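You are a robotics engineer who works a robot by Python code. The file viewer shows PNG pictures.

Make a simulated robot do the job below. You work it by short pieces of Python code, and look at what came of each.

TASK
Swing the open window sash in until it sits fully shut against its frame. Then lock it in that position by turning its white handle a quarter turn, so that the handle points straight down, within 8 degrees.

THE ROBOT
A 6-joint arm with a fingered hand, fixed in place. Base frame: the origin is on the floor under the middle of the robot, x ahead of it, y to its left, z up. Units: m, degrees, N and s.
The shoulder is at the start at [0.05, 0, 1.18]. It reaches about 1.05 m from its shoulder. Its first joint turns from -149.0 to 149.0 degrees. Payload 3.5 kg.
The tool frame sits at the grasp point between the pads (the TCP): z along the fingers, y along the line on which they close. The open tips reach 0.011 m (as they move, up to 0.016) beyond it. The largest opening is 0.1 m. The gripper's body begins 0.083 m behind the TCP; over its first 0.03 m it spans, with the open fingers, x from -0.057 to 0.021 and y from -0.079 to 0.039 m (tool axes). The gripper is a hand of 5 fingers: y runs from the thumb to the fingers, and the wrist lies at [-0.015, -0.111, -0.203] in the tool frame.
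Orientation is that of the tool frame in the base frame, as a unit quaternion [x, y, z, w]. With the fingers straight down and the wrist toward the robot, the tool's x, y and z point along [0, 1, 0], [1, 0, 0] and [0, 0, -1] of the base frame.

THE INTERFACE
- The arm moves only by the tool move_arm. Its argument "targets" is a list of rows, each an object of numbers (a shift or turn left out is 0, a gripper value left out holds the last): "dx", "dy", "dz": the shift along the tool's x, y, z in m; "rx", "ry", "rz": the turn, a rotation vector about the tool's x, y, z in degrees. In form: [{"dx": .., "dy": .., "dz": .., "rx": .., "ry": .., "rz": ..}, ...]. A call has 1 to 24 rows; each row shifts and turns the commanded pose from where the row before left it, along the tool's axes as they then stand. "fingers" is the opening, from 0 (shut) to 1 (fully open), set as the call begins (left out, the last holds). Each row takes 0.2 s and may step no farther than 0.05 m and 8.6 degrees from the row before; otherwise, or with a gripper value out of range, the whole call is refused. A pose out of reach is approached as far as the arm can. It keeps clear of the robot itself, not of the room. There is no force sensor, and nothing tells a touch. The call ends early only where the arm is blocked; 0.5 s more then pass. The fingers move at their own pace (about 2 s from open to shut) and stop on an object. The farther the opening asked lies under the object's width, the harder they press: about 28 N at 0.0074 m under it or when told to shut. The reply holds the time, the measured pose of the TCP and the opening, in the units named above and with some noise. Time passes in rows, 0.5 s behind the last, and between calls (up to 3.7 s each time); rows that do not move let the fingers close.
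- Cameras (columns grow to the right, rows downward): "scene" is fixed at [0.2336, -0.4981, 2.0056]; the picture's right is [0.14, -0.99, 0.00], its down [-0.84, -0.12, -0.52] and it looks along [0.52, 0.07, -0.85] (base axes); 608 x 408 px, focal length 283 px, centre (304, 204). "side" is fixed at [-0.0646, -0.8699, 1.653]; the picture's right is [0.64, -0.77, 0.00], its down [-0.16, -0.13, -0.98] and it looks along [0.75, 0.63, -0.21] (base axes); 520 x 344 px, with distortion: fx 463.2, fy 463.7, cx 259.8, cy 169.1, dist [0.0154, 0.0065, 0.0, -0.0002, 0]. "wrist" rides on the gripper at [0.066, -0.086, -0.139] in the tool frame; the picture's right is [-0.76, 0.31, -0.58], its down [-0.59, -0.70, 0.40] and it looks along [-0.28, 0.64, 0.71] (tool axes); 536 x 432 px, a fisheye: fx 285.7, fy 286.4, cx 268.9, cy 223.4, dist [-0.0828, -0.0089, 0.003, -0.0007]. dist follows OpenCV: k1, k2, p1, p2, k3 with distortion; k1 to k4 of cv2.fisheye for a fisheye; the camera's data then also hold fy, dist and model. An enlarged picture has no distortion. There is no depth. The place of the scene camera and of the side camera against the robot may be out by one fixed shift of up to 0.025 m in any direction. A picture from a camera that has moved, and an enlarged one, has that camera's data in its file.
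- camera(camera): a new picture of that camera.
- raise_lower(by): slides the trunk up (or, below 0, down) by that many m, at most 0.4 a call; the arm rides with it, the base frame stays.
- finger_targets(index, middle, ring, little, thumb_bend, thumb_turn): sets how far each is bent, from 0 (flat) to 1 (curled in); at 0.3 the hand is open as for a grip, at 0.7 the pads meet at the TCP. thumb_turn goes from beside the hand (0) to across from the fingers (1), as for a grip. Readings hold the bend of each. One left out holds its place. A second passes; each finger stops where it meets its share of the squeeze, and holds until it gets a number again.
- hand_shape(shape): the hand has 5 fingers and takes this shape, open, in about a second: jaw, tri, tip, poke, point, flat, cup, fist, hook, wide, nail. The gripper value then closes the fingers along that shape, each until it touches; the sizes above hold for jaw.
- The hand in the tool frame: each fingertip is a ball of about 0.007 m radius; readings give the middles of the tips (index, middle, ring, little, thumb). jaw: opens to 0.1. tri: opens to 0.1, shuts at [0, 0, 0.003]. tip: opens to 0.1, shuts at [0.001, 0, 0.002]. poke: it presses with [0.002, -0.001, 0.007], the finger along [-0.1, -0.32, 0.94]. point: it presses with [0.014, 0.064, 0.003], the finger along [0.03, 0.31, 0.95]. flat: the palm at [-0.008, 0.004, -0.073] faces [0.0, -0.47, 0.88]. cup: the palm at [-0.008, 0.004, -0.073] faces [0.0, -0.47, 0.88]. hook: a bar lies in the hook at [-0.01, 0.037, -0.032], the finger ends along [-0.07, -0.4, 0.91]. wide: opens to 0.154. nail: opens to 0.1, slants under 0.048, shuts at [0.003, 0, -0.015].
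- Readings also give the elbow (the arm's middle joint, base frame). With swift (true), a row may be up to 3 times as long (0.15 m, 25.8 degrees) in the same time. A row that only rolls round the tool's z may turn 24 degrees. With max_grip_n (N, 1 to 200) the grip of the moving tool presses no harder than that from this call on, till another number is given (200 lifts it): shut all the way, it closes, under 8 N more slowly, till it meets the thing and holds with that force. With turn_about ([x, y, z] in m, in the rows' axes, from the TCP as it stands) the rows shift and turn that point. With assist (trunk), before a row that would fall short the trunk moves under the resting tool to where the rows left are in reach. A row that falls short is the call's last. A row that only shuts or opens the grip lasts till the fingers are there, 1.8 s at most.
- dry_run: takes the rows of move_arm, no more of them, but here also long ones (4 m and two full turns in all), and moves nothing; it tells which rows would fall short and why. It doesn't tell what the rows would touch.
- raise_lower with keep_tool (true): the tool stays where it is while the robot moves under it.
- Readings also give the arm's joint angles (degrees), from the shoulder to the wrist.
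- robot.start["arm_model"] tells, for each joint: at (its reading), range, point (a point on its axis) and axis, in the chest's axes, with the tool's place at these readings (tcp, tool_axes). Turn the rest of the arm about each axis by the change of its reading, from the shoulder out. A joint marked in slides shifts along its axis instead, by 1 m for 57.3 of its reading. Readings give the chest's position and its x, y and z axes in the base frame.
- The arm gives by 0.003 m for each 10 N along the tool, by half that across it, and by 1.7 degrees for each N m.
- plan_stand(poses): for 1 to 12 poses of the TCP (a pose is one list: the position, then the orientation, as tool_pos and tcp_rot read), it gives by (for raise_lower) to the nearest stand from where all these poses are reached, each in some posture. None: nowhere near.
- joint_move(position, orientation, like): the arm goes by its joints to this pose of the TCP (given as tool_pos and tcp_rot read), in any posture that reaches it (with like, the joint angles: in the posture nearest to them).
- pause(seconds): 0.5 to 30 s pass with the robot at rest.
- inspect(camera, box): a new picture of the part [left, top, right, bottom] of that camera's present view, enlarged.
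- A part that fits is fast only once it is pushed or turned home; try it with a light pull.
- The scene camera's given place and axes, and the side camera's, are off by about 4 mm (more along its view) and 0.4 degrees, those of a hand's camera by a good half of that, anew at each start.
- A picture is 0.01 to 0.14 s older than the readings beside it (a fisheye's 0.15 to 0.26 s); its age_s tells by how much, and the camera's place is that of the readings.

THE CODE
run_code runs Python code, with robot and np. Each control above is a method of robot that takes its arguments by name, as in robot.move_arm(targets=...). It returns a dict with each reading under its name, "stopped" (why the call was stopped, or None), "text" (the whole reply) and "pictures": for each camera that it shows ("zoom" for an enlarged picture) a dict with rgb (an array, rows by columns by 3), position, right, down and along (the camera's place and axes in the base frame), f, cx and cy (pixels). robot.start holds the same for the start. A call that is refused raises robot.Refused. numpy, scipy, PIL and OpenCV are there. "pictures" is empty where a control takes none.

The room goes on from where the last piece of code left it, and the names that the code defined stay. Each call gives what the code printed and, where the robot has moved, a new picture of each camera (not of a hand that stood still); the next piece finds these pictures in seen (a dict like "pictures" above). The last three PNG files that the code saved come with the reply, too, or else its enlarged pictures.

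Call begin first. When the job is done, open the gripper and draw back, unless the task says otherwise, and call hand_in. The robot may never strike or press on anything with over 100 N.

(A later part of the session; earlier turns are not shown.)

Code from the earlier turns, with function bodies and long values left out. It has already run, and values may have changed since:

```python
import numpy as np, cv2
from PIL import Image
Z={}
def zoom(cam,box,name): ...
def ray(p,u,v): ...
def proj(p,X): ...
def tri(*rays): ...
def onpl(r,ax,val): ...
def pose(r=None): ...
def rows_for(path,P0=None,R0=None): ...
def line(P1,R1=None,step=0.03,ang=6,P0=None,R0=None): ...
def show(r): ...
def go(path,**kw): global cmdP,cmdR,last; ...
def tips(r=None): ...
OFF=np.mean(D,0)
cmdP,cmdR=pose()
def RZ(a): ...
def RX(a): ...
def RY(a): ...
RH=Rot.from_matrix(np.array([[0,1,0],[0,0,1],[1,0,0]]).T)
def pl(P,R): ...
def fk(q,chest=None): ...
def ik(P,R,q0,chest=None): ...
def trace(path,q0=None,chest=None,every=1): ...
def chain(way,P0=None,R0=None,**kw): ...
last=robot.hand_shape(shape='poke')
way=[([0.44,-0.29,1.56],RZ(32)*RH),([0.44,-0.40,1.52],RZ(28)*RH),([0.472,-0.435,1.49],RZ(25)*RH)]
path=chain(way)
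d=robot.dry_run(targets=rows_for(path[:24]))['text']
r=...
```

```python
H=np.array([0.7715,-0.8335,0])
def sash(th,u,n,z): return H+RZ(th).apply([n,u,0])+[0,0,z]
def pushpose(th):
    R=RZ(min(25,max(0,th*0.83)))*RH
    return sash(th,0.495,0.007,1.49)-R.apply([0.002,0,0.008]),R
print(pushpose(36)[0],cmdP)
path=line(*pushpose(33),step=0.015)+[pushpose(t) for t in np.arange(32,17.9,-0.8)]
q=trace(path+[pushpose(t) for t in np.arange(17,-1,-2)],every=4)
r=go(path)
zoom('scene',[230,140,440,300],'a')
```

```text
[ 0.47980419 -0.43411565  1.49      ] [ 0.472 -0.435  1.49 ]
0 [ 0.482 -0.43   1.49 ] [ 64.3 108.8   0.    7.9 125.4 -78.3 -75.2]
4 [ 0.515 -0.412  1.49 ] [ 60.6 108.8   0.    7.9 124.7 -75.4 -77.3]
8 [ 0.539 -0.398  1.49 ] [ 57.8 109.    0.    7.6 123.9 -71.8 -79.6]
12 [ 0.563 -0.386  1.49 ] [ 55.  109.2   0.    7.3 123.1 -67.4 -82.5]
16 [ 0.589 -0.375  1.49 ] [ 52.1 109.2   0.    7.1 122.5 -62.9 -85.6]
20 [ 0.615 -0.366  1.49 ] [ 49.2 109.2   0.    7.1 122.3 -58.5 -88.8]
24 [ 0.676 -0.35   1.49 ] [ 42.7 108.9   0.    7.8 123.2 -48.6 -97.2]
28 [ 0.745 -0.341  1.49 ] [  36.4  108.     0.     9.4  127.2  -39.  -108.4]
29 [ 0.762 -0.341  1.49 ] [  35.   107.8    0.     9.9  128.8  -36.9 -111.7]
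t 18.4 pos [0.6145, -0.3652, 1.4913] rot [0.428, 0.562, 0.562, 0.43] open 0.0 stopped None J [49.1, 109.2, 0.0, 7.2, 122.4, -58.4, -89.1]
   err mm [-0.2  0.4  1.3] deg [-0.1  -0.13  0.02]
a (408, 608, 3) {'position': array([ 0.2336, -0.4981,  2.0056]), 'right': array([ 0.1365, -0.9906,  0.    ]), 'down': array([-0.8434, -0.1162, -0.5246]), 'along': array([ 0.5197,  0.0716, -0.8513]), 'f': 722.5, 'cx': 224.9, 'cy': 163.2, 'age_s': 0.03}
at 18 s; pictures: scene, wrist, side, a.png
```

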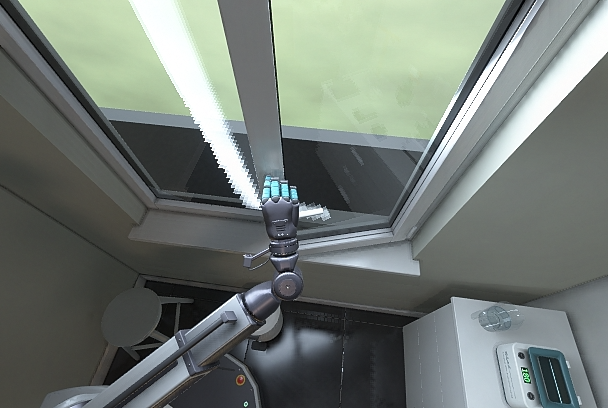

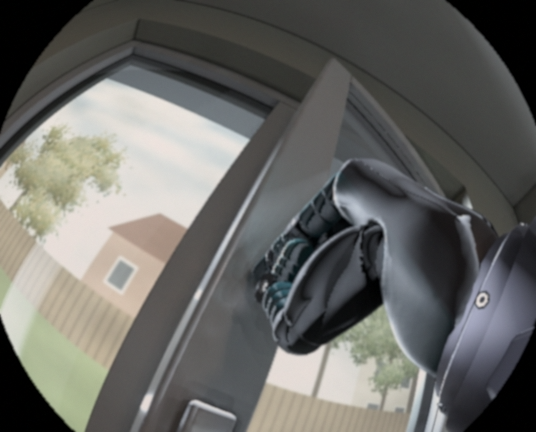

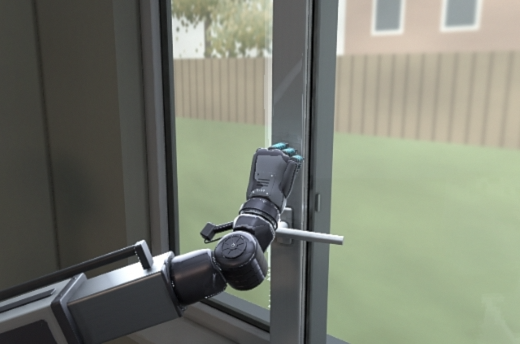

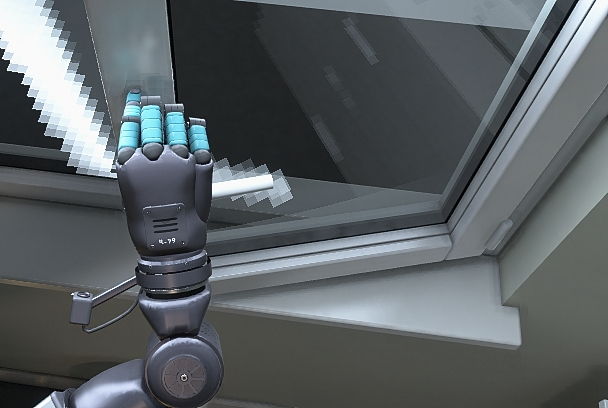

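```python
r=go([pushpose(t) for t in np.arange(17.5,3.9,-0.75)])
zoom('scene',[250,140,370,220],'a'); zoom('side',[260,160,380,240],'b'); zoom('scene',[240,180,440,280],'c')
```

```text
t 23.3 pos [0.7363, -0.341, 1.4893] rot [0.485, 0.515, 0.514, 0.485] open 0.0 stopped None J [37.3, 108.2, 0.0, 9.2, 126.1, -40.3, -106.3]
   err mm [ 0.2  0.7 -0.7] deg [-0.06  0.06  0.06]
a (408, 608, 3) {'position': array([ 0.2336, -0.4981,  2.0056]), 'right': array([ 0.1365, -0.9906,  0.    ]), 'down': array([-0.8434, -0.1162, -0.5246]), 'along': array([ 0.5197,  0.0716, -0.8513]), 'f': 1435.5, 'cx': 273.6, 'cy': 325.6, 'age_s': 0.048}
b (347, 520, 3) {'position': array([-0.0646, -0.8699,  1.653 ]), 'right': array([ 0.6391, -0.7691,  0.    ]), 'down': array([-0.1585, -0.1317, -0.9785]), 'along': array([ 0.7526,  0.6254, -0.2061]), 'f': 2009.0, 'cx': -0.8, 'cy': 39.5, 'age_s': 0.034}
c (408, 608, 3) {'position': array([ 0.2336, -0.4981,  2.0056]), 'right': array([ 0.1365, -0.9906,  0.    ]), 'down': array([-0.8434, -0.1162, -0.5246]), 'along': array([ 0.5197,  0.0716, -0.8513]), 'f': 861.3, 'cx': 194.6, 'cy': 125.0, 'age_s': 0.048}
at 23 s; pictures: scene, wrist, side, a.png, b.png, c.png
```

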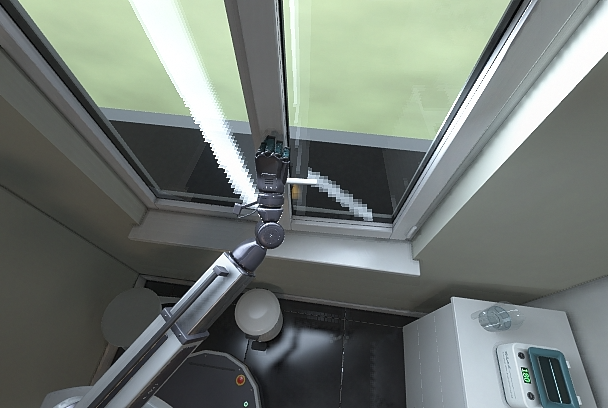

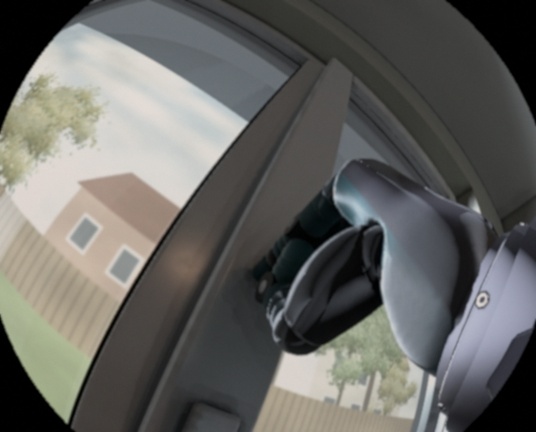

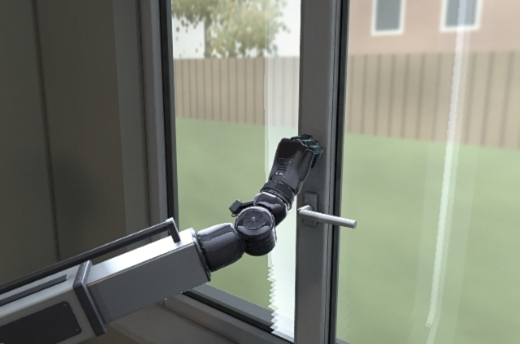

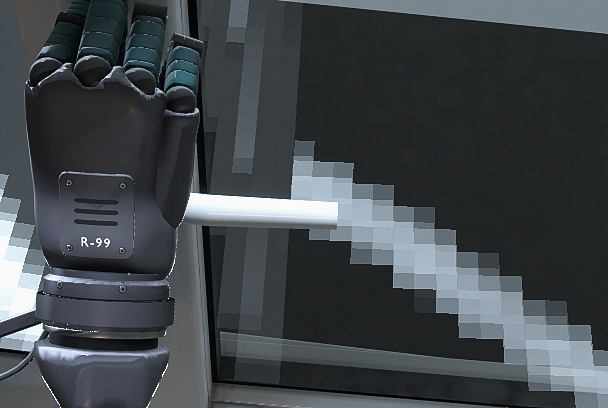

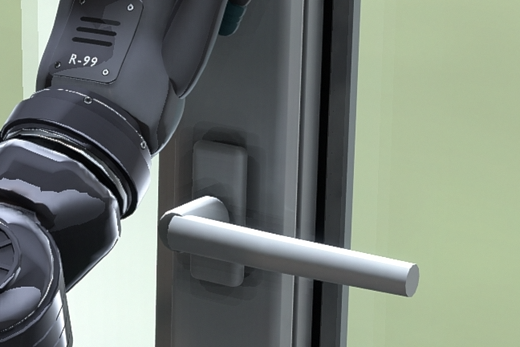

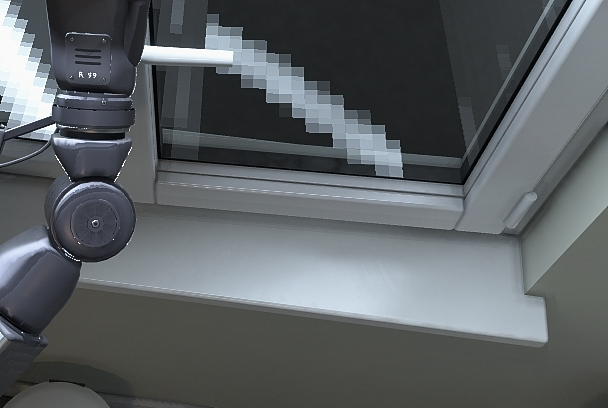

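```python
print('tip',tri(ray(Z['a'],337,215),ray(Z['b'],412,280))[0]+OFF)
a=onpl(ray(Z['c'],156,204),2,0.945);b=onpl(ray(Z['c'],455,229),2,0.945);print(a,b,np.degrees(np.arctan2(b[0]-a[0],a[1]-b[1])))
a=onpl(ray(Z['c'],80,279),2,0.9279);b=onpl(ray(Z['c'],545,342),2,0.9279);print('sill',a,b,np.degrees(np.arctan2(b[0]-a[0],a[1]-b[1])))
ims=[]
for t0,t1 in ((4,2),(2,1),(1,0.4)):
    r=go([pushpose(t) for t in np.linspace(t0,t1,5)[1:]]); print(t1,r['fingertips'][0],r['bend'])
    ims.append(robot.inspect(camera='side',box=[280,170,380,240])['pictures']['zoom'])
Image.fromarray(np.vstack([p['rgb'] for p in ims])).save('a.png')
```

```text
tip [ 0.71314 -0.46326  1.36532]
[ 0.748  -0.3739  0.945 ] [ 0.766  -0.7786  0.945 ] 2.5466883347491422
sill [ 0.6335 -0.2898  0.9279] [ 0.6311 -0.8933  0.9279] -0.2278527687393161
t 24.5 pos [0.7528, -0.3401, 1.4915] rot [0.492, 0.507, 0.508, 0.493] open 0.0 stopped None J [35.7, 107.9, 0.0, 9.7, 128.1, -38.0, -110.1]
   err mm [-0.5  0.7  1.5] deg [ 0.   -0.11  0.06]
2 [0.0033, 0.0004, -0.0005] [0.73, 0.91, 0.94, 0.95, 1.0, 1.0]
t 25.8 pos [0.7555, -0.341, 1.4922] rot [0.496, 0.503, 0.504, 0.496] open 0.0 stopped None J [35.2, 107.8, 0.0, 9.9, 128.5, -37.0, -111.2]
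   err mm [-6.4 -0.4  2.2] deg [ 0.06 -0.06  0.03]
1 [0.0025, 0.0004, 0.0] [0.73, 0.91, 0.94, 0.95, 1.0, 1.0]
t 27.1 pos [0.756, -0.3396, 1.4932] rot [0.497, 0.503, 0.504, 0.497] open 0.0 stopped None J [35.0, 107.8, 0.0, 9.9, 128.6, -36.7, -111.5]
   err mm [-11.1   0.9   3.2] deg [ 0.06 -0.06  0.41]
0.4 [0.0028, -0.0007, -0.0011] [0.74, 0.91, 0.94, 0.95, 1.0, 1.0]
at 27 s; pictures: scene, wrist, side, a.png
```

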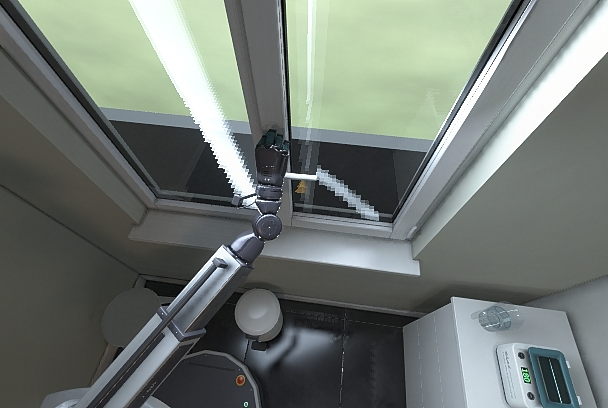

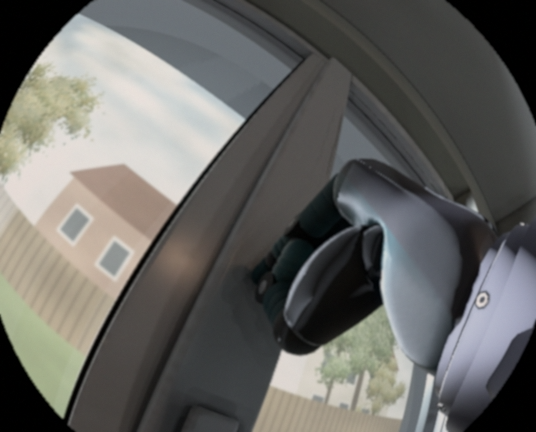

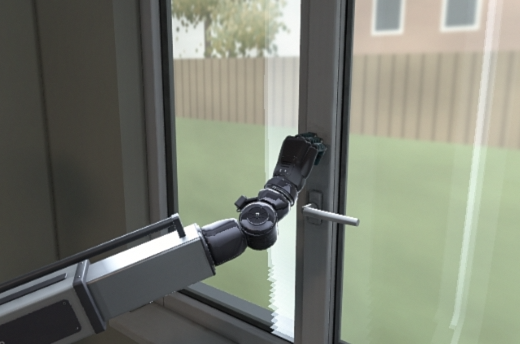

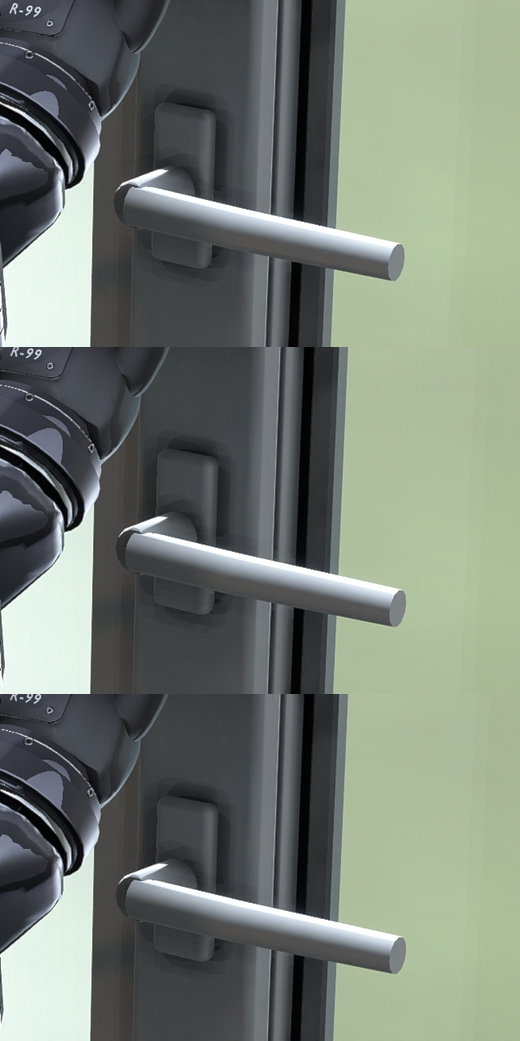

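```python
pressed=ims[-1]; pressedS=robot.inspect(camera='scene',box=[250,140,340,200])['pictures']['zoom']
r=go(line([0.745,-0.341,1.49],RH,step=0.006)+line([0.62,-0.30,1.50],RH,P0=np.array([0.745,-0.341,1.49]),R0=RH))
r=go(line([0.62,-0.18,1.55],RZ(10)*RH))
zoom('side',[280,170,380,240],'b'); zoom('scene',[250,140,340,200],'a'); zoom('scene',[240,180,440,280],'c')
```

```text
t 29.5 pos [0.6202, -0.3006, 1.4991] rot [0.5, 0.5, 0.501, 0.499] open 0.0 stopped None J [40.5, 113.3, 0.0, 2.7, 121.0, -37.3, -99.7]
   err mm [ 0.2 -0.6 -0.9] deg [ 0.11 -0.    0.11]
t 31.7 pos [0.6191, -0.1793, 1.551] rot [0.456, 0.54, 0.543, 0.454] open 0.0 stopped None J [31.5, 120.6, 0.0, 1.7, 112.0, -34.6, -88.0]
   err mm [-0.9  0.7  1. ] deg [ 0.29 -0.03 -0.08]
b (347, 520, 3) {'position': array([-0.0646, -0.8699,  1.653 ]), 'right': array([ 0.6391, -0.7691,  0.    ]), 'down': array([-0.1585, -0.1317, -0.9785]), 'along': array([ 0.7526,  0.6254, -0.2061]), 'f': 2297.5, 'cx': -88.0, 'cy': -4.5, 'age_s': 0.048}
a (408, 608, 3) {'position': array([ 0.2336, -0.4981,  2.0056]), 'right': array([ 0.1365, -0.9906,  0.    ]), 'down': array([-0.8434, -0.1162, -0.5246]), 'along': array([ 0.5197,  0.0716, -0.8513]), 'f': 1914.0, 'cx': 364.8, 'cy': 433.7, 'age_s': 0.03}
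c (408, 608, 3) {'position': array([ 0.2336, -0.4981,  2.0056]), 'right': array([ 0.1365, -0.9906,  0.    ]), 'down': array([-0.8434, -0.1162, -0.5246]), 'along': array([ 0.5197,  0.0716, -0.8513]), 'f': 861.3, 'cx': 194.6, 'cy': 125.0, 'age_s': 0.03}
at 32 s; pictures: scene, wrist, side, b.png, a.png, c.png
```

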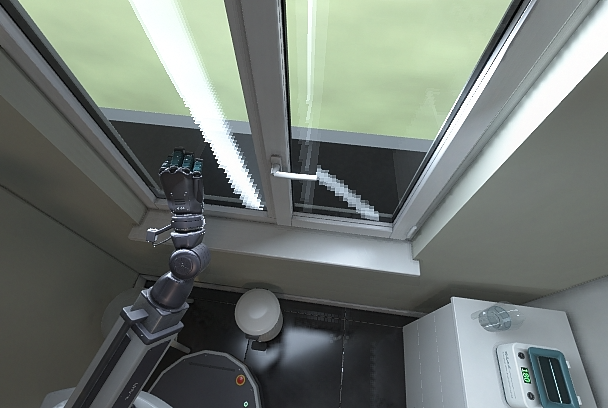

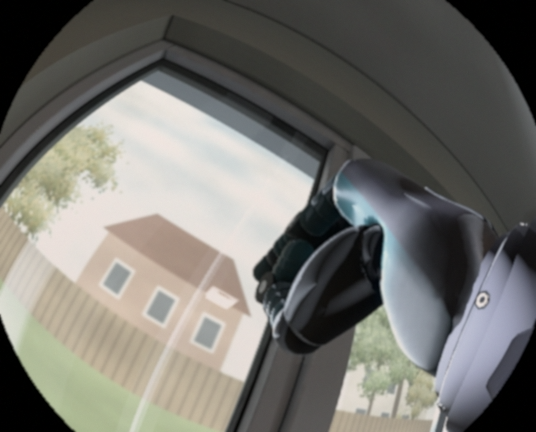

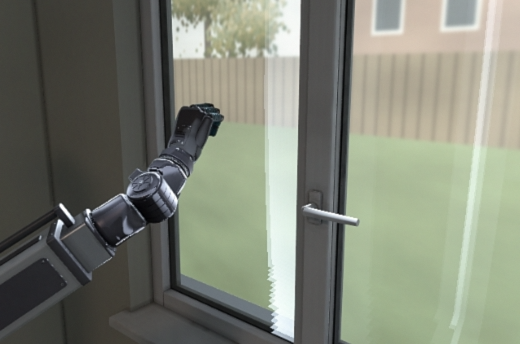

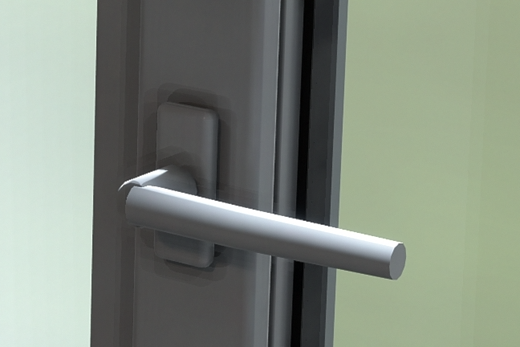

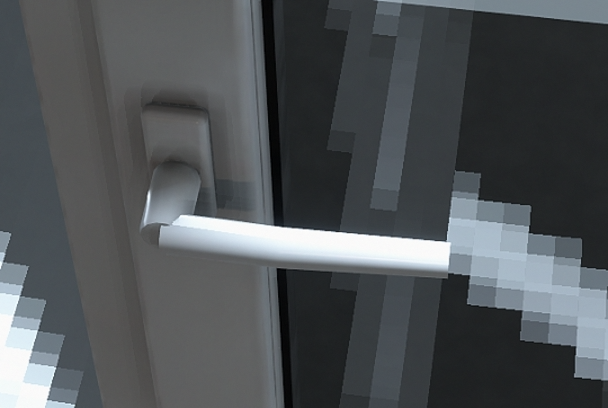

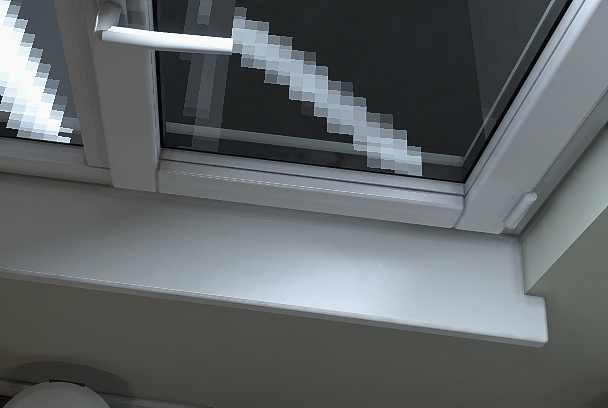

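```python
A,B=Z['a'],Z['b']
tip=tri(ray(A,448,260),ray(B,397,260)); print('tip',tip[0]+OFF,tip[1])
root=tri(ray(A,161,233),ray(B,131,205)); print('root',root[0]+OFF,root[1])
for n,a,b in (('plate TL',(143,113),(158,106)),('plate TR',(206,118),(208,113))): x=tri(ray(A,*a),ray(B,*b)); print(n,x[0]+OFF,x[1])
for u,v in ((220,237),(280,247),(360,254)): print(onpl(ray(A,u,v),2,tip[0][2])+OFF)
print('neck base',onpl(ray(A,176,183),2,tip[0][2])+OFF)
print('dia',36/1914*np.linalg.norm(tip[0]-A['position']),38/2297*np.linalg.norm(tip[0]-B['position']))
a=onpl(ray(Z['c'],157,192),2,0.945);b=onpl(ray(Z['c'],455,229),2,0.945);print(a,b,np.degrees(np.arctan2(b[0]-a[0],a[1]-b[1])))
# check offset at this hand pose
last=robot.hand_shape(shape='jaw'); print(last['text'])
```

```text
tip [ 0.72634 -0.46146  1.36572] [0.0012, 0.0012]
root [ 0.72334 -0.33976  1.36522] [0.0001, 0.0001]
plate TL [ 0.75844 -0.32876  1.39932] [0.0004, 0.0004]
plate TR [ 0.75764 -0.35516  1.40102] [0.0, 0.0]
[ 0.72424 -0.36466  1.36572]
[ 0.72254 -0.39036  1.36572]
[ 0.72344 -0.42386  1.36572]
neck base [ 0.75014 -0.34106  1.36572]
dia 0.01502571838316882 0.015231639025687485
[ 0.7664 -0.3723  0.945 ] [ 0.766  -0.7786  0.945 ] -0.05640734531349158
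clock: 32.6
tool_pos: [0.6191, -0.1794, 1.5509]
tcp_rot: [0.456, 0.541, 0.542, 0.455]
opening: 0.0968
shape: jaw
bend: [0.31, 0.34, 0.33, 0.39, 0.31, 1.0]
fingertips: [[0.0057, 0.0551, 0.0005], [-0.0129, 0.0512, 0.0052], [-0.0278, 0.0532, 0.002], [-0.0429, 0.0463, -0.0163], [0.0, -0.0546, 0.0038]]
joint angles: [31.5, 120.5, 0.0, 1.7, 112.0, -34.7, -88.0]
elbow: [0.3495, -0.1834, 1.388]
trunk travel left (down, up): [-0.675, 0.035]
chest position: [-0.0007, 0.0, 1.1801]
chest axes: [[1.0, 0.0, 0.001], [0.0, 1.0, -0.0002], [-0.001, 0.0002, 1.0]]
at 33 s; pictures: scene, wrist, side
```

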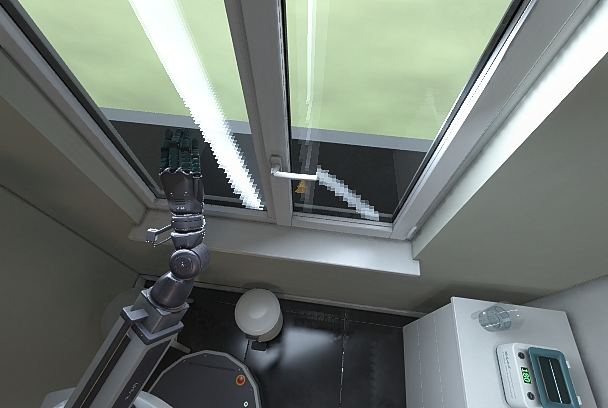

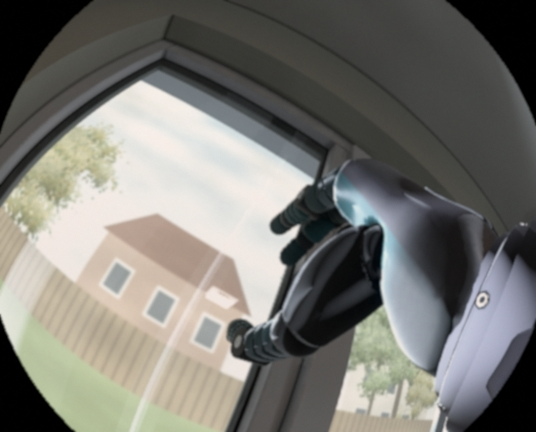

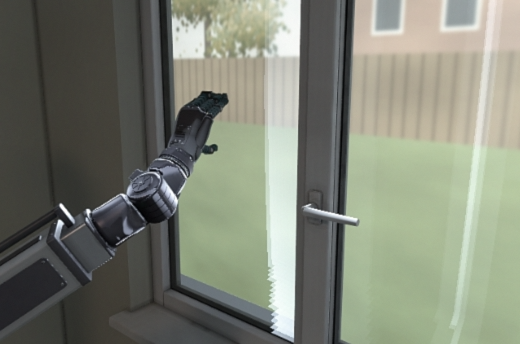

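```python
S=np.array([0,-0.341,1.3655])
def grip(a,x=0.729,r=0.07): return S+RX(a).apply([x,-r,0]),RX(a)*RH
path=chain([([0.62,-0.33,1.45],RH),grip(0,0.64),grip(0,0.685)])
q=trace(path,every=3); print('turn')
q=trace([grip(a) for a in range(0,100,10)]+[grip(90,x) for x in (0.69,0.66,0.63)],q0=q)
```

```text
0 [ 0.62  -0.201  1.536] [ 33.5 118.7   0.    1.6 114.4 -36.  -90.8]
3 [ 0.62  -0.266  1.493] [ 38.7 113.1   0.    1.9 120.8 -39.4 -98.3]
6 [ 0.62 -0.33  1.45] [  43.2  107.5    0.     2.7  126.2  -42.6 -105.3]
9 [ 0.635 -0.391  1.387] [  46.7   99.7    0.     4.9  130.8  -50.1 -110.8]
12 [ 0.685 -0.411  1.366] [  44.6   97.     0.     7.5  133.3  -50.4 -115.3]
turn
0 [ 0.729 -0.411  1.366] [  41.8   96.6    0.     9.3  134.8  -48.7 -118.1]
1 [ 0.729 -0.41   1.353] [  40.4   95.6    0.     8.5  140.1  -43.1 -115.2]
2 [ 0.729 -0.407  1.342] [  38.8   94.9    0.     7.6  145.8  -37.2 -112.7]
3 [ 0.729 -0.402  1.33 ] [  37.    94.5    0.     6.7  152.2  -31.  -111.1]
4 [ 0.729 -0.395  1.321] [  35.1   94.5    0.     5.9  160.   -24.6 -111. ]
5 [ 0.729 -0.386  1.312] [  33.1   94.9    0.     5.2  170.8  -18.1 -113.9]
6 [ 0.729 -0.376  1.305] [  31.1   95.8    0.     4.5  189.5  -12.  -124.7]
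7 [ 0.729 -0.365  1.3  ] [  29.1   97.1    0.     4.   231.    -7.8 -158.2]
8 [ 0.729 -0.353  1.297] [  27.3   98.7    0.     3.6  285.8   -9.6 -205. ]
9 [ 0.729 -0.341  1.295] [  25.7  100.8    0.     3.3  313.   -15.5 -224.1]
10 [ 0.69  -0.341  1.295] [  27.7  101.5    0.     1.4  320.5  -14.7 -231.4]
11 [ 0.66  -0.341  1.295] [ 2.940e+01  1.021e+02  0.000e+00 -1.000e-01  3.275e+02 -1.420e+01
 -2.383e+02]
12 [ 0.63  -0.341  1.295] [  31.3  102.8    0.    -1.6  335.8  -14.  -246.4]
at 33 s; pictures: none, as the robot has not moved
```

```python
def grip(a,x=0.729,r=0.07,tilt=0): 
    R=RY(tilt)*RH
    return S+RX(a).apply([x,-r,0]),RX(a)*R
c0=np.array(last['chest position'])
for dz in (0.03,-0.1,-0.2,-0.3,-0.37):
  for tilt in (0,12,20,30):
    ch=c0+[0,0,dz]; q=np.array([42,97,0,9,130,-48,-118.]); Q=[]
    for a in range(0,100,5):
        q=ik(*grip(a,tilt=tilt),q,ch); Q.append(q)
    Q=np.array(Q); print(dz,tilt,'J2',Q[:,1].max().round(),'slide',Q[:,3].min().round(1),Q[:,3].max().round(1),'J5',Q[[0,-1],4].round(),Q[:,4].min().round(),Q[:,4].max().round(),'J6',np.abs(Q[:,5]).min().round(),'J7',Q[[0,-1],6].round(),Q[:,6].min().round())
```

```text
0.03 0 J2 99.0 slide 3.0 9.2 J5 [136. 314.] 136.0 314.0 J6 9.0 J7 [-121. -221.] -221.0
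0.03 12 J2 98.0 slide 3.2 8.6 J5 [118.  28.] 28.0 125.0 J6 8.0 J7 [-105.   67.] -105.0
0.03 20 J2 101.0 slide 3.7 8.7 J5 [103.  62.] 62.0 105.0 J6 19.0 J7 [-92.  34.] -92.0
0.03 30 J2 105.0 slide 4.9 9.1 J5 [85. 77.] 77.0 86.0 J6 31.0 J7 [-76.  20.] -76.0
-0.1 0 J2 112.0 slide 4.9 10.4 J5 [129. 333.] 129.0 333.0 J6 3.0 J7 [-109. -241.] -244.0
-0.1 12 J2 111.0 slide 5.1 10.4 J5 [106.  13.] 13.0 107.0 J6 14.0 J7 [-89.  82.] -89.0
-0.1 20 J2 112.0 slide 5.6 10.8 J5 [91. 38.] 38.0 91.0 J6 24.0 J7 [-76.  59.] -76.0
-0.1 30 J2 115.0 slide 6.6 11.6 J5 [74. 59.] 59.0 74.0 J6 36.0 J7 [-61.  41.] -61.0
-0.2 0 J2 121.0 slide 7.2 12.3 J5 [121. -21.] -24.0 125.0 J6 3.0 J7 [-99. 112.] -99.0
-0.2 12 J2 120.0 slide 7.5 12.7 J5 [97. 10.] 10.0 97.0 J6 19.0 J7 [-77.  86.] -77.0
-0.2 20 J2 120.0 slide 8.0 13.3 J5 [82. 30.] 30.0 82.0 J6 29.0 J7 [-64.  69.] -64.0
-0.2 30 J2 122.0 slide 9.0 14.4 J5 [68. 50.] 50.0 68.0 J6 40.0 J7 [-52.  52.] -52.0
-0.3 0 J2 128.0 slide 10.1 14.9 J5 [112. -18.] -19.0 112.0 J6 8.0 J7 [-88. 108.] -88.0
-0.3 12 J2 128.0 slide 10.7 15.6 J5 [88.  8.] 8.0 88.0 J6 24.0 J7 [-66.  88.] -66.0
-0.3 20 J2 127.0 slide 11.1 16.4 J5 [75. 26.] 26.0 75.0 J6 33.0 J7 [-55.  74.] -55.0
-0.3 30 J2 128.0 slide 12.0 17.7 J5 [63. 44.] 44.0 63.0 J6 45.0 J7 [-45.  60.] -45.0
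-0.37 0 J2 132.0 slide 12.5 17.1 J5 [106. -16.] -17.0 106.0 J6 11.0 J7 [-81. 106.] -81.0
-0.37 12 J2 132.0 slide 13.2 17.9 J5 [83.  8.] 8.0 83.0 J6 27.0 J7 [-60.  89.] -60.0
-0.37 20 J2 131.0 slide 13.7 18.8 J5 [71. 24.] 24.0 71.0 J6 36.0 J7 [-49.  77.] -49.0
-0.37 30 J2 132.0 slide 14.4 20.3 J5 [60. 42.] 42.0 60.0 J6 48.0 J7 [-40.  64.] -40.0
at 33 s; pictures: none, as the robot has not moved
```

```python
last=robot.raise_lower(by=-0.2); show(last); print(last['chest position'])
cmdP=cmdP+[0,0,-0.2]; print(cmdP)
TILT=15
path=chain([([0.62,-0.33,1.39],RY(10)*RH),grip(0,0.64,tilt=TILT),grip(0,0.68,tilt=TILT)])
path=[(P+[0,0,0.0],R) for P,R in path]
q=trace(path,every=3); q=trace([grip(a,tilt=TILT) for a in range(0,100,15)]+[grip(90,0.63,tilt=TILT)],q0=q)
d=robot.dry_run(targets=rows_for(path[:24]))['text']; print(d)
if 'would fall short' not in d:
    r=go(path,fingers=0.55); print(r['fingertips'])
    T=tips(); 
    for c,box in (('scene',[250,140,355,210]),('side',[270,165,390,245])):
        z=zoom(c,box,'c_'+c); im=z['rgb'].copy()
        for t in T: cv2.circle(im,tuple(int(round(a)) for a in proj(z,t-OFF)),3,(255,0,0),1)
        Image.fromarray(im).resize((im.shape[1]*2,im.shape[0]*2),Image.LANCZOS).save('c_'+c+'.png')
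```

```text
t 35.6 pos [0.6215, -0.1801, 1.3509] rot [0.456, 0.54, 0.543, 0.454] open 0.0983 stopped None J [31.5, 120.5, 0.0, 1.6, 112.1, -34.7, -88.1]
[-0.0015, 0.0005, 0.9809]
[ 0.62 -0.18  1.35]
0 [ 0.62  -0.205  1.357] [ 34.1 121.3   0.    2.4 108.3 -35.4 -84.2]
3 [ 0.62  -0.28   1.377] [ 40.7 123.2   0.    4.8  97.8 -37.2 -73.6]
6 [ 0.627 -0.357  1.382] [ 46.3 122.9   0.    7.6  91.8 -40.8 -68.3]
9 [ 0.66  -0.411  1.366] [ 47.8 119.8   0.   10.5  91.3 -43.4 -69.3]
10 [ 0.68  -0.411  1.366] [ 46.4 119.3   0.   11.1  91.3 -42.2 -70.2]
0 [ 0.729 -0.411  1.366] [ 43.1 117.9   0.   12.9  91.4 -39.4 -72.4]
1 [ 0.729 -0.409  1.347] [ 42.  116.9   0.   11.8  88.2 -33.2 -57. ]
2 [ 0.729 -0.402  1.33 ] [ 40.4 116.3   0.   10.7  80.8 -27.7 -37.5]
3 [ 0.729 -0.39   1.316] [ 38.5 116.2   0.    9.6  67.4 -23.7 -12.1]
4 [ 0.729 -0.376  1.305] [ 36.5 116.6   0.    8.7  48.9 -22.6  18.5]
5 [ 0.729 -0.359  1.298] [ 34.3 117.7   0.    8.1  31.5 -25.3  48.3]
6 [ 0.729 -0.341  1.295] [ 32.2 119.1   0.    7.7  20.3 -30.7  72.4]
7 [ 0.63  -0.341  1.295] [ 38.8 123.3   0.    3.8  28.9 -36.8  66.2]
every row is in reach
fingertips at the last pose, as now bent (base frame): [[0.694, -0.404, 1.419], [0.699, -0.421, 1.42], [0.695, -0.438, 1.421], [0.674, -0.453, 1.422], [0.668, -0.41, 1.31]]
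t 38.9 pos [0.6801, -0.4102, 1.3643] rot [0.562, 0.562, 0.43, 0.429] open 0.0566 stopped None J [46.3, 119.3, 0.0, 11.1, 90.9, -42.2, -69.9]
   err mm [ 0.1  0.8 -1.2] deg [0.06 0.22 0.05]
[[0.0064, 0.0347, 0.0045], [-0.0106, 0.0342, 0.0039], [-0.0281, 0.0353, 0.0009], [-0.0429, 0.0356, -0.0134], [-0.0001, -0.0351, 0.0034]]
c_scene (408, 608, 3) {'position': array([ 0.2336, -0.4981,  2.0056]), 'right': array([ 0.1365, -0.9906,  0.    ]), 'down': array([-0.8434, -0.1162, -0.5246]), 'along': array([ 0.5197,  0.0716, -0.8513]), 'f': 1640.6, 'cx': 312.7, 'cy': 371.9, 'age_s': 0.04}
c_side (347, 520, 3) {'position': array([-0.0646, -0.8699,  1.653 ]), 'right': array([ 0.6391, -0.7691,  0.    ]), 'down': array([-0.1585, -0.1317, -0.9785]), 'along': array([ 0.7526,  0.6254, -0.2061]), 'f': 2010.3, 'cx': -44.5, 'cy': 17.6, 'age_s': 0.026}
at 39 s; pictures: scene, wrist, side, c_scene.png, c_side.png
```

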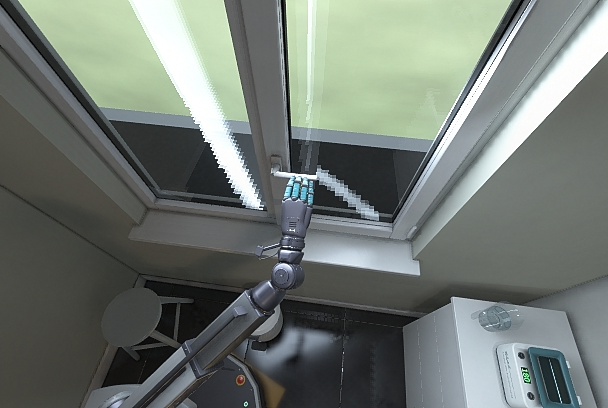

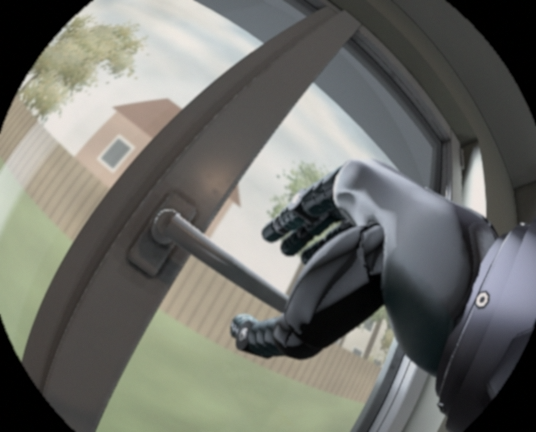

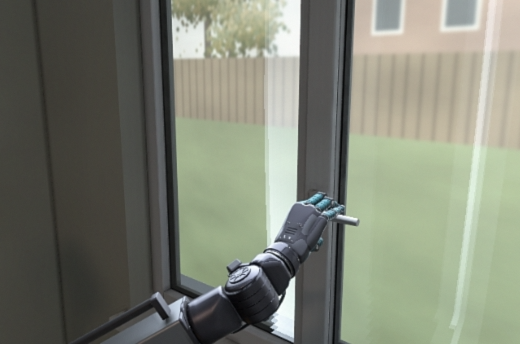

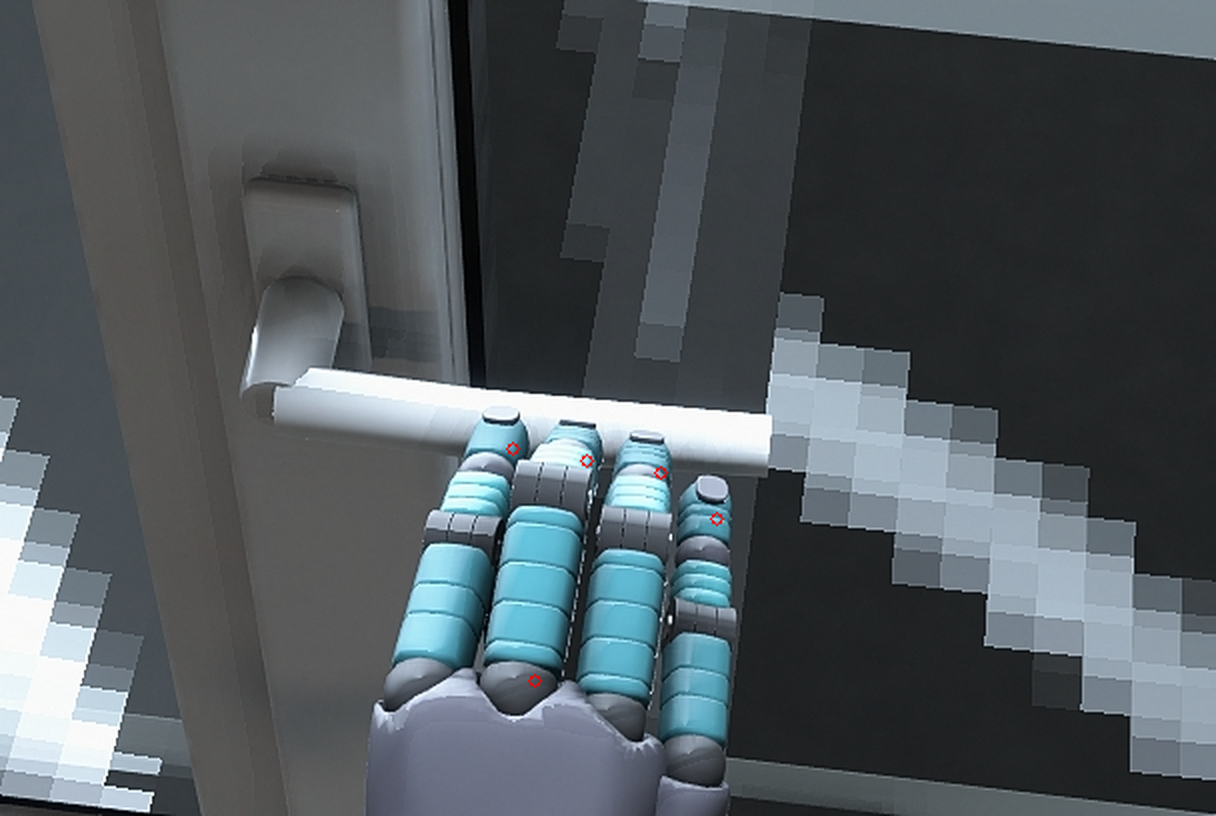

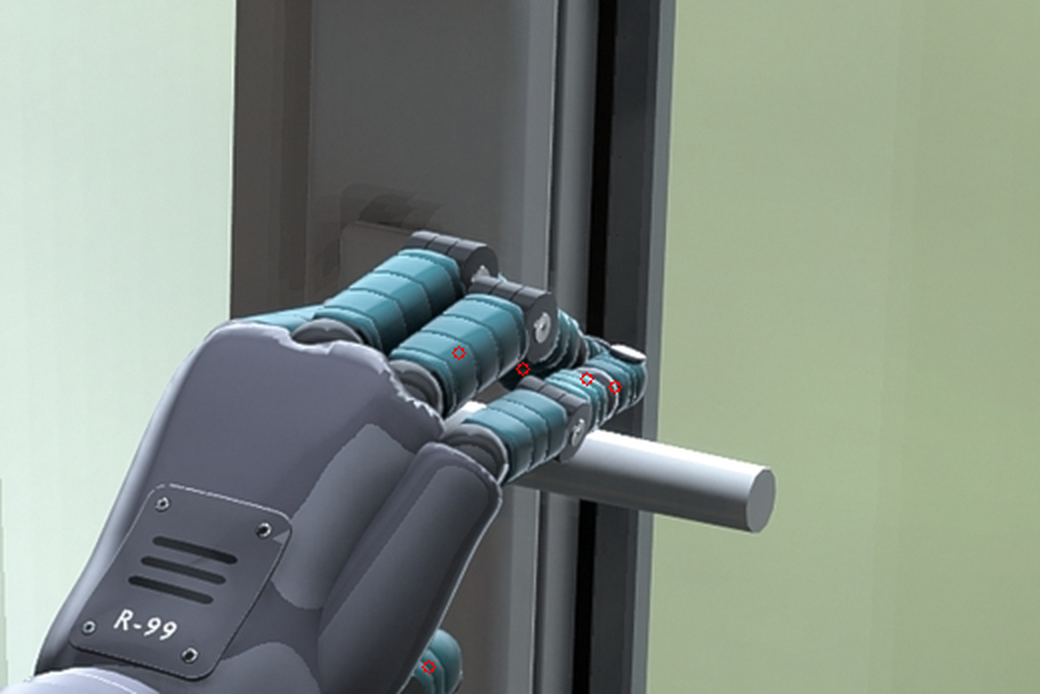

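```python
z=zoom('wrist',[110,170,310,330],'w'); im=z['rgb'].copy()
for X in ([0.7235,-0.341,1.3655],[0.758,-0.341,1.3655],[0.7235,-0.39,1.3655],[0.758,-0.328,1.400],[0.758,-0.355,1.400],[0.758,-0.328,1.331],[0.758,-0.355,1.331],T[0],T[4]):
    cv2.circle(im,tuple(int(round(a)) for a in proj(z,X)),3,(255,0,0),1)
Image.fromarray(im).resize((im.shape[1]*2,im.shape[0]*2),Image.LANCZOS).save('w.png')
```

```text
w (536, 536, 3) {'position': array([ 0.5242, -0.3456,  1.319 ]), 'right': array([-0.4756, -0.7579,  0.4465]), 'down': array([ 0.2023, -0.5882, -0.783 ]), 'along': array([ 0.856 , -0.282 ,  0.4331]), 'f': 628.9, 'cx': 438.8, 'cy': 190.1, 'age_s': 0.22}
at 39 s; pictures: w.png
```

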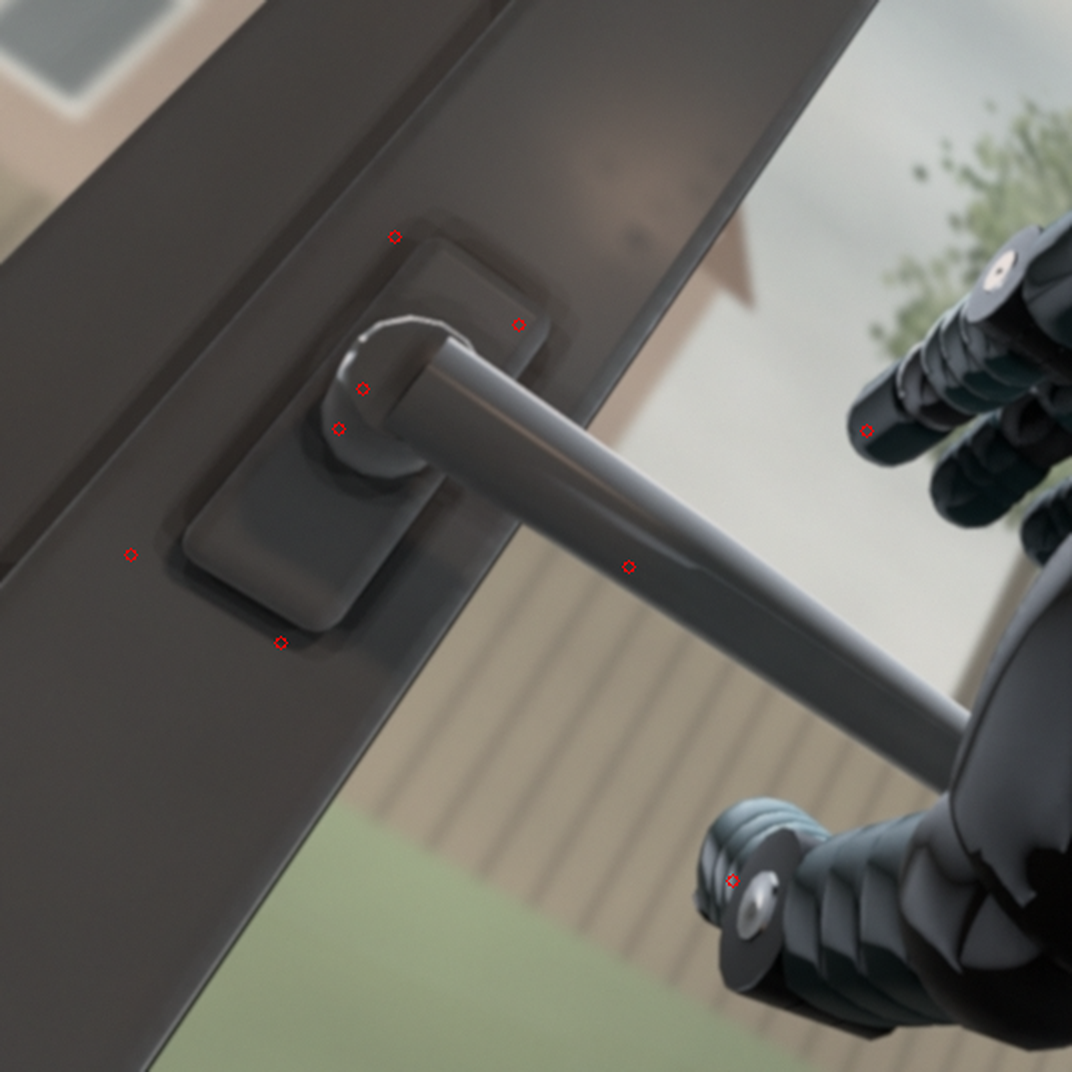

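```python
S=np.array([0,-0.3438,1.3655])
r=go(line(*grip(0,0.727,tilt=TILT),step=0.01))
r=go([(cmdP,cmdR)]*8,fingers=0.0,max_grip_n=30); print(r['fingertips'],r['bend'])
zoom('wrist',[110,120,350,360],'w'); zoom('side',[270,165,390,245],'b'); zoom('scene',[250,140,355,210],'a')
```

```text
t 40.3 pos [0.7289, -0.4129, 1.3668] rot [0.561, 0.563, 0.43, 0.428] open 0.0566 stopped None J [43.3, 117.9, 0.0, 12.9, 91.2, -39.7, -72.1]
   err mm [1.9 0.9 1.3] deg [0.03 0.29 0.23]
t 44.4 pos [0.7287, -0.4133, 1.3671] rot [0.56, 0.563, 0.43, 0.43] open 0.0049 stopped None J [43.4, 117.9, 0.0, 13.0, 91.2, -39.8, -72.3]
   err mm [1.7 0.5 1.6] deg [-0.15  0.11  0.19]
[[0.0079, 0.0096, 0.0031], [-0.0105, 0.0089, 0.0032], [-0.0265, 0.0121, -0.0002], [-0.0425, 0.0117, -0.0112], [0.0015, -0.0098, 0.0015]] [0.67, 0.7, 0.67, 0.68, 0.67, 1.0]
w (536, 536, 3) {'position': array([ 0.5717, -0.3496,  1.319 ]), 'right': array([-0.4768, -0.7563,  0.448 ]), 'down': array([ 0.2023, -0.5903, -0.7814]), 'along': array([ 0.8554, -0.2819,  0.4345]), 'f': 493.8, 'cx': 369.6, 'cy': 222.4, 'age_s': 0.208}
b (347, 520, 3) {'position': array([-0.0646, -0.8699,  1.653 ]), 'right': array([ 0.6391, -0.7691,  0.    ]), 'down': array([-0.1585, -0.1317, -0.9785]), 'along': array([ 0.7526,  0.6254, -0.2061]), 'f': 2010.3, 'cx': -44.5, 'cy': 17.6, 'age_s': 0.046}
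a (408, 608, 3) {'position': array([ 0.2336, -0.4981,  2.0056]), 'right': array([ 0.1365, -0.9906,  0.    ]), 'down': array([-0.8434, -0.1162, -0.5246]), 'along': array([ 0.5197,  0.0716, -0.8513]), 'f': 1640.6, 'cx': 312.7, 'cy': 371.9, 'age_s': 0.028}
at 44 s; pictures: scene, wrist, side, w.png, b.png, a.png
```

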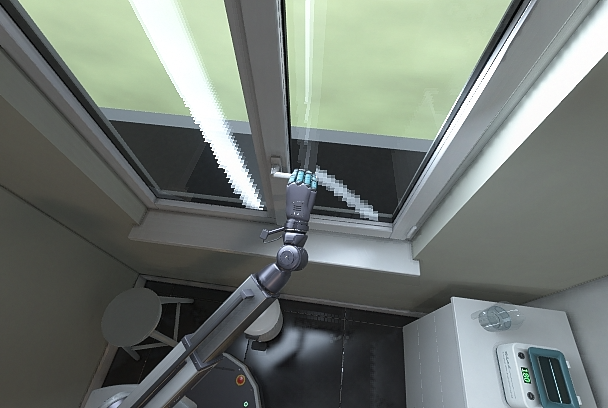

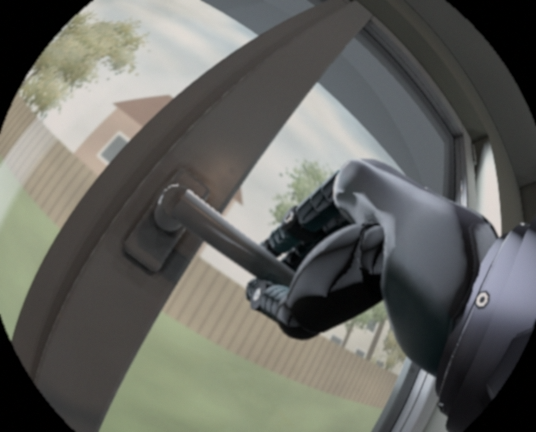

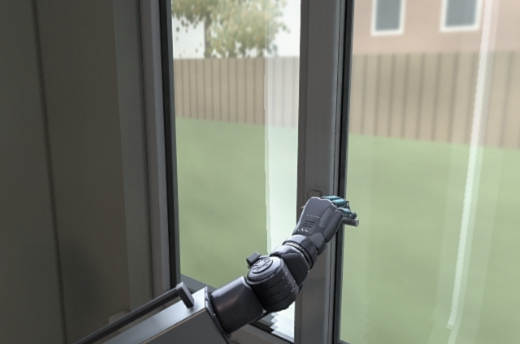

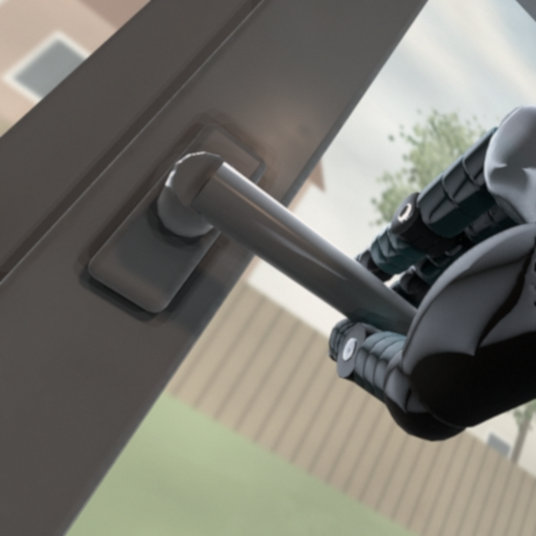

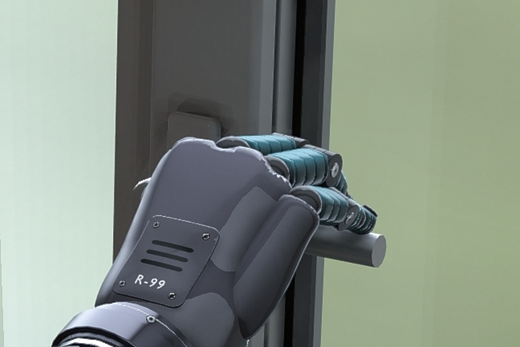

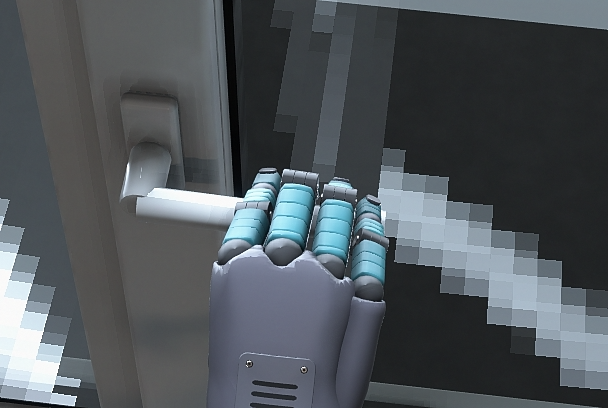

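```python
XG=0.732
r=go(line(*grip(0,XG,tilt=TILT),step=0.002))
r=go([grip(a,XG,tilt=TILT) for a in np.arange(2.5,25.1,2.5)]); print(r['fingertips'],r['bend'])
zoom('wrist',[110,120,350,360],'w'); zoom('side',[270,165,390,245],'b'); zoom('scene',[250,140,355,210],'a')
```

```text
t 45.5 pos [0.7309, -0.4129, 1.3661] rot [0.56, 0.563, 0.429, 0.431] open 0.0058 stopped None J [43.1, 117.8, 0.0, 13.1, 91.3, -39.5, -72.6]
   err mm [-1.1  0.9  0.6] deg [-0.28  0.11  0.09]
t 47.9 pos [0.73, -0.4056, 1.346] rot [0.636, 0.459, 0.538, 0.31] open 0.0094 stopped None J [40.9, 116.8, 0.0, 11.5, 84.3, -29.6, -46.0]
   err mm [-2.   1.6 10.1] deg [-1.46 -0.46 -0.24]
[[0.0011, 0.0142, 0.0032], [-0.0098, 0.0121, 0.0045], [-0.0282, 0.0179, 0.0014], [-0.0408, 0.0263, -0.0109], [-0.0042, -0.003, -0.0005]] [0.65, 0.66, 0.61, 0.57, 0.69, 1.0]
w (536, 536, 3) {'position': array([ 0.5741, -0.3274,  1.3287]), 'right': array([-0.4823, -0.8701,  0.1018]), 'down': array([ 0.2099, -0.2276, -0.9508]), 'along': array([ 0.8505, -0.4372,  0.2924]), 'f': 493.8, 'cx': 369.6, 'cy': 222.4, 'age_s': 0.221}
b (347, 520, 3) {'position': array([-0.0646, -0.8699,  1.653 ]), 'right': array([ 0.6391, -0.7691,  0.    ]), 'down': array([-0.1585, -0.1317, -0.9785]), 'along': array([ 0.7526,  0.6254, -0.2061]), 'f': 2010.3, 'cx': -44.5, 'cy': 17.6, 'age_s': 0.026}
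a (408, 608, 3) {'position': array([ 0.2336, -0.4981,  2.0056]), 'right': array([ 0.1365, -0.9906,  0.    ]), 'down': array([-0.8434, -0.1162, -0.5246]), 'along': array([ 0.5197,  0.0716, -0.8513]), 'f': 1640.6, 'cx': 312.7, 'cy': 371.9, 'age_s': 0.041}
at 48 s; pictures: scene, wrist, side, w.png, b.png, a.png
```

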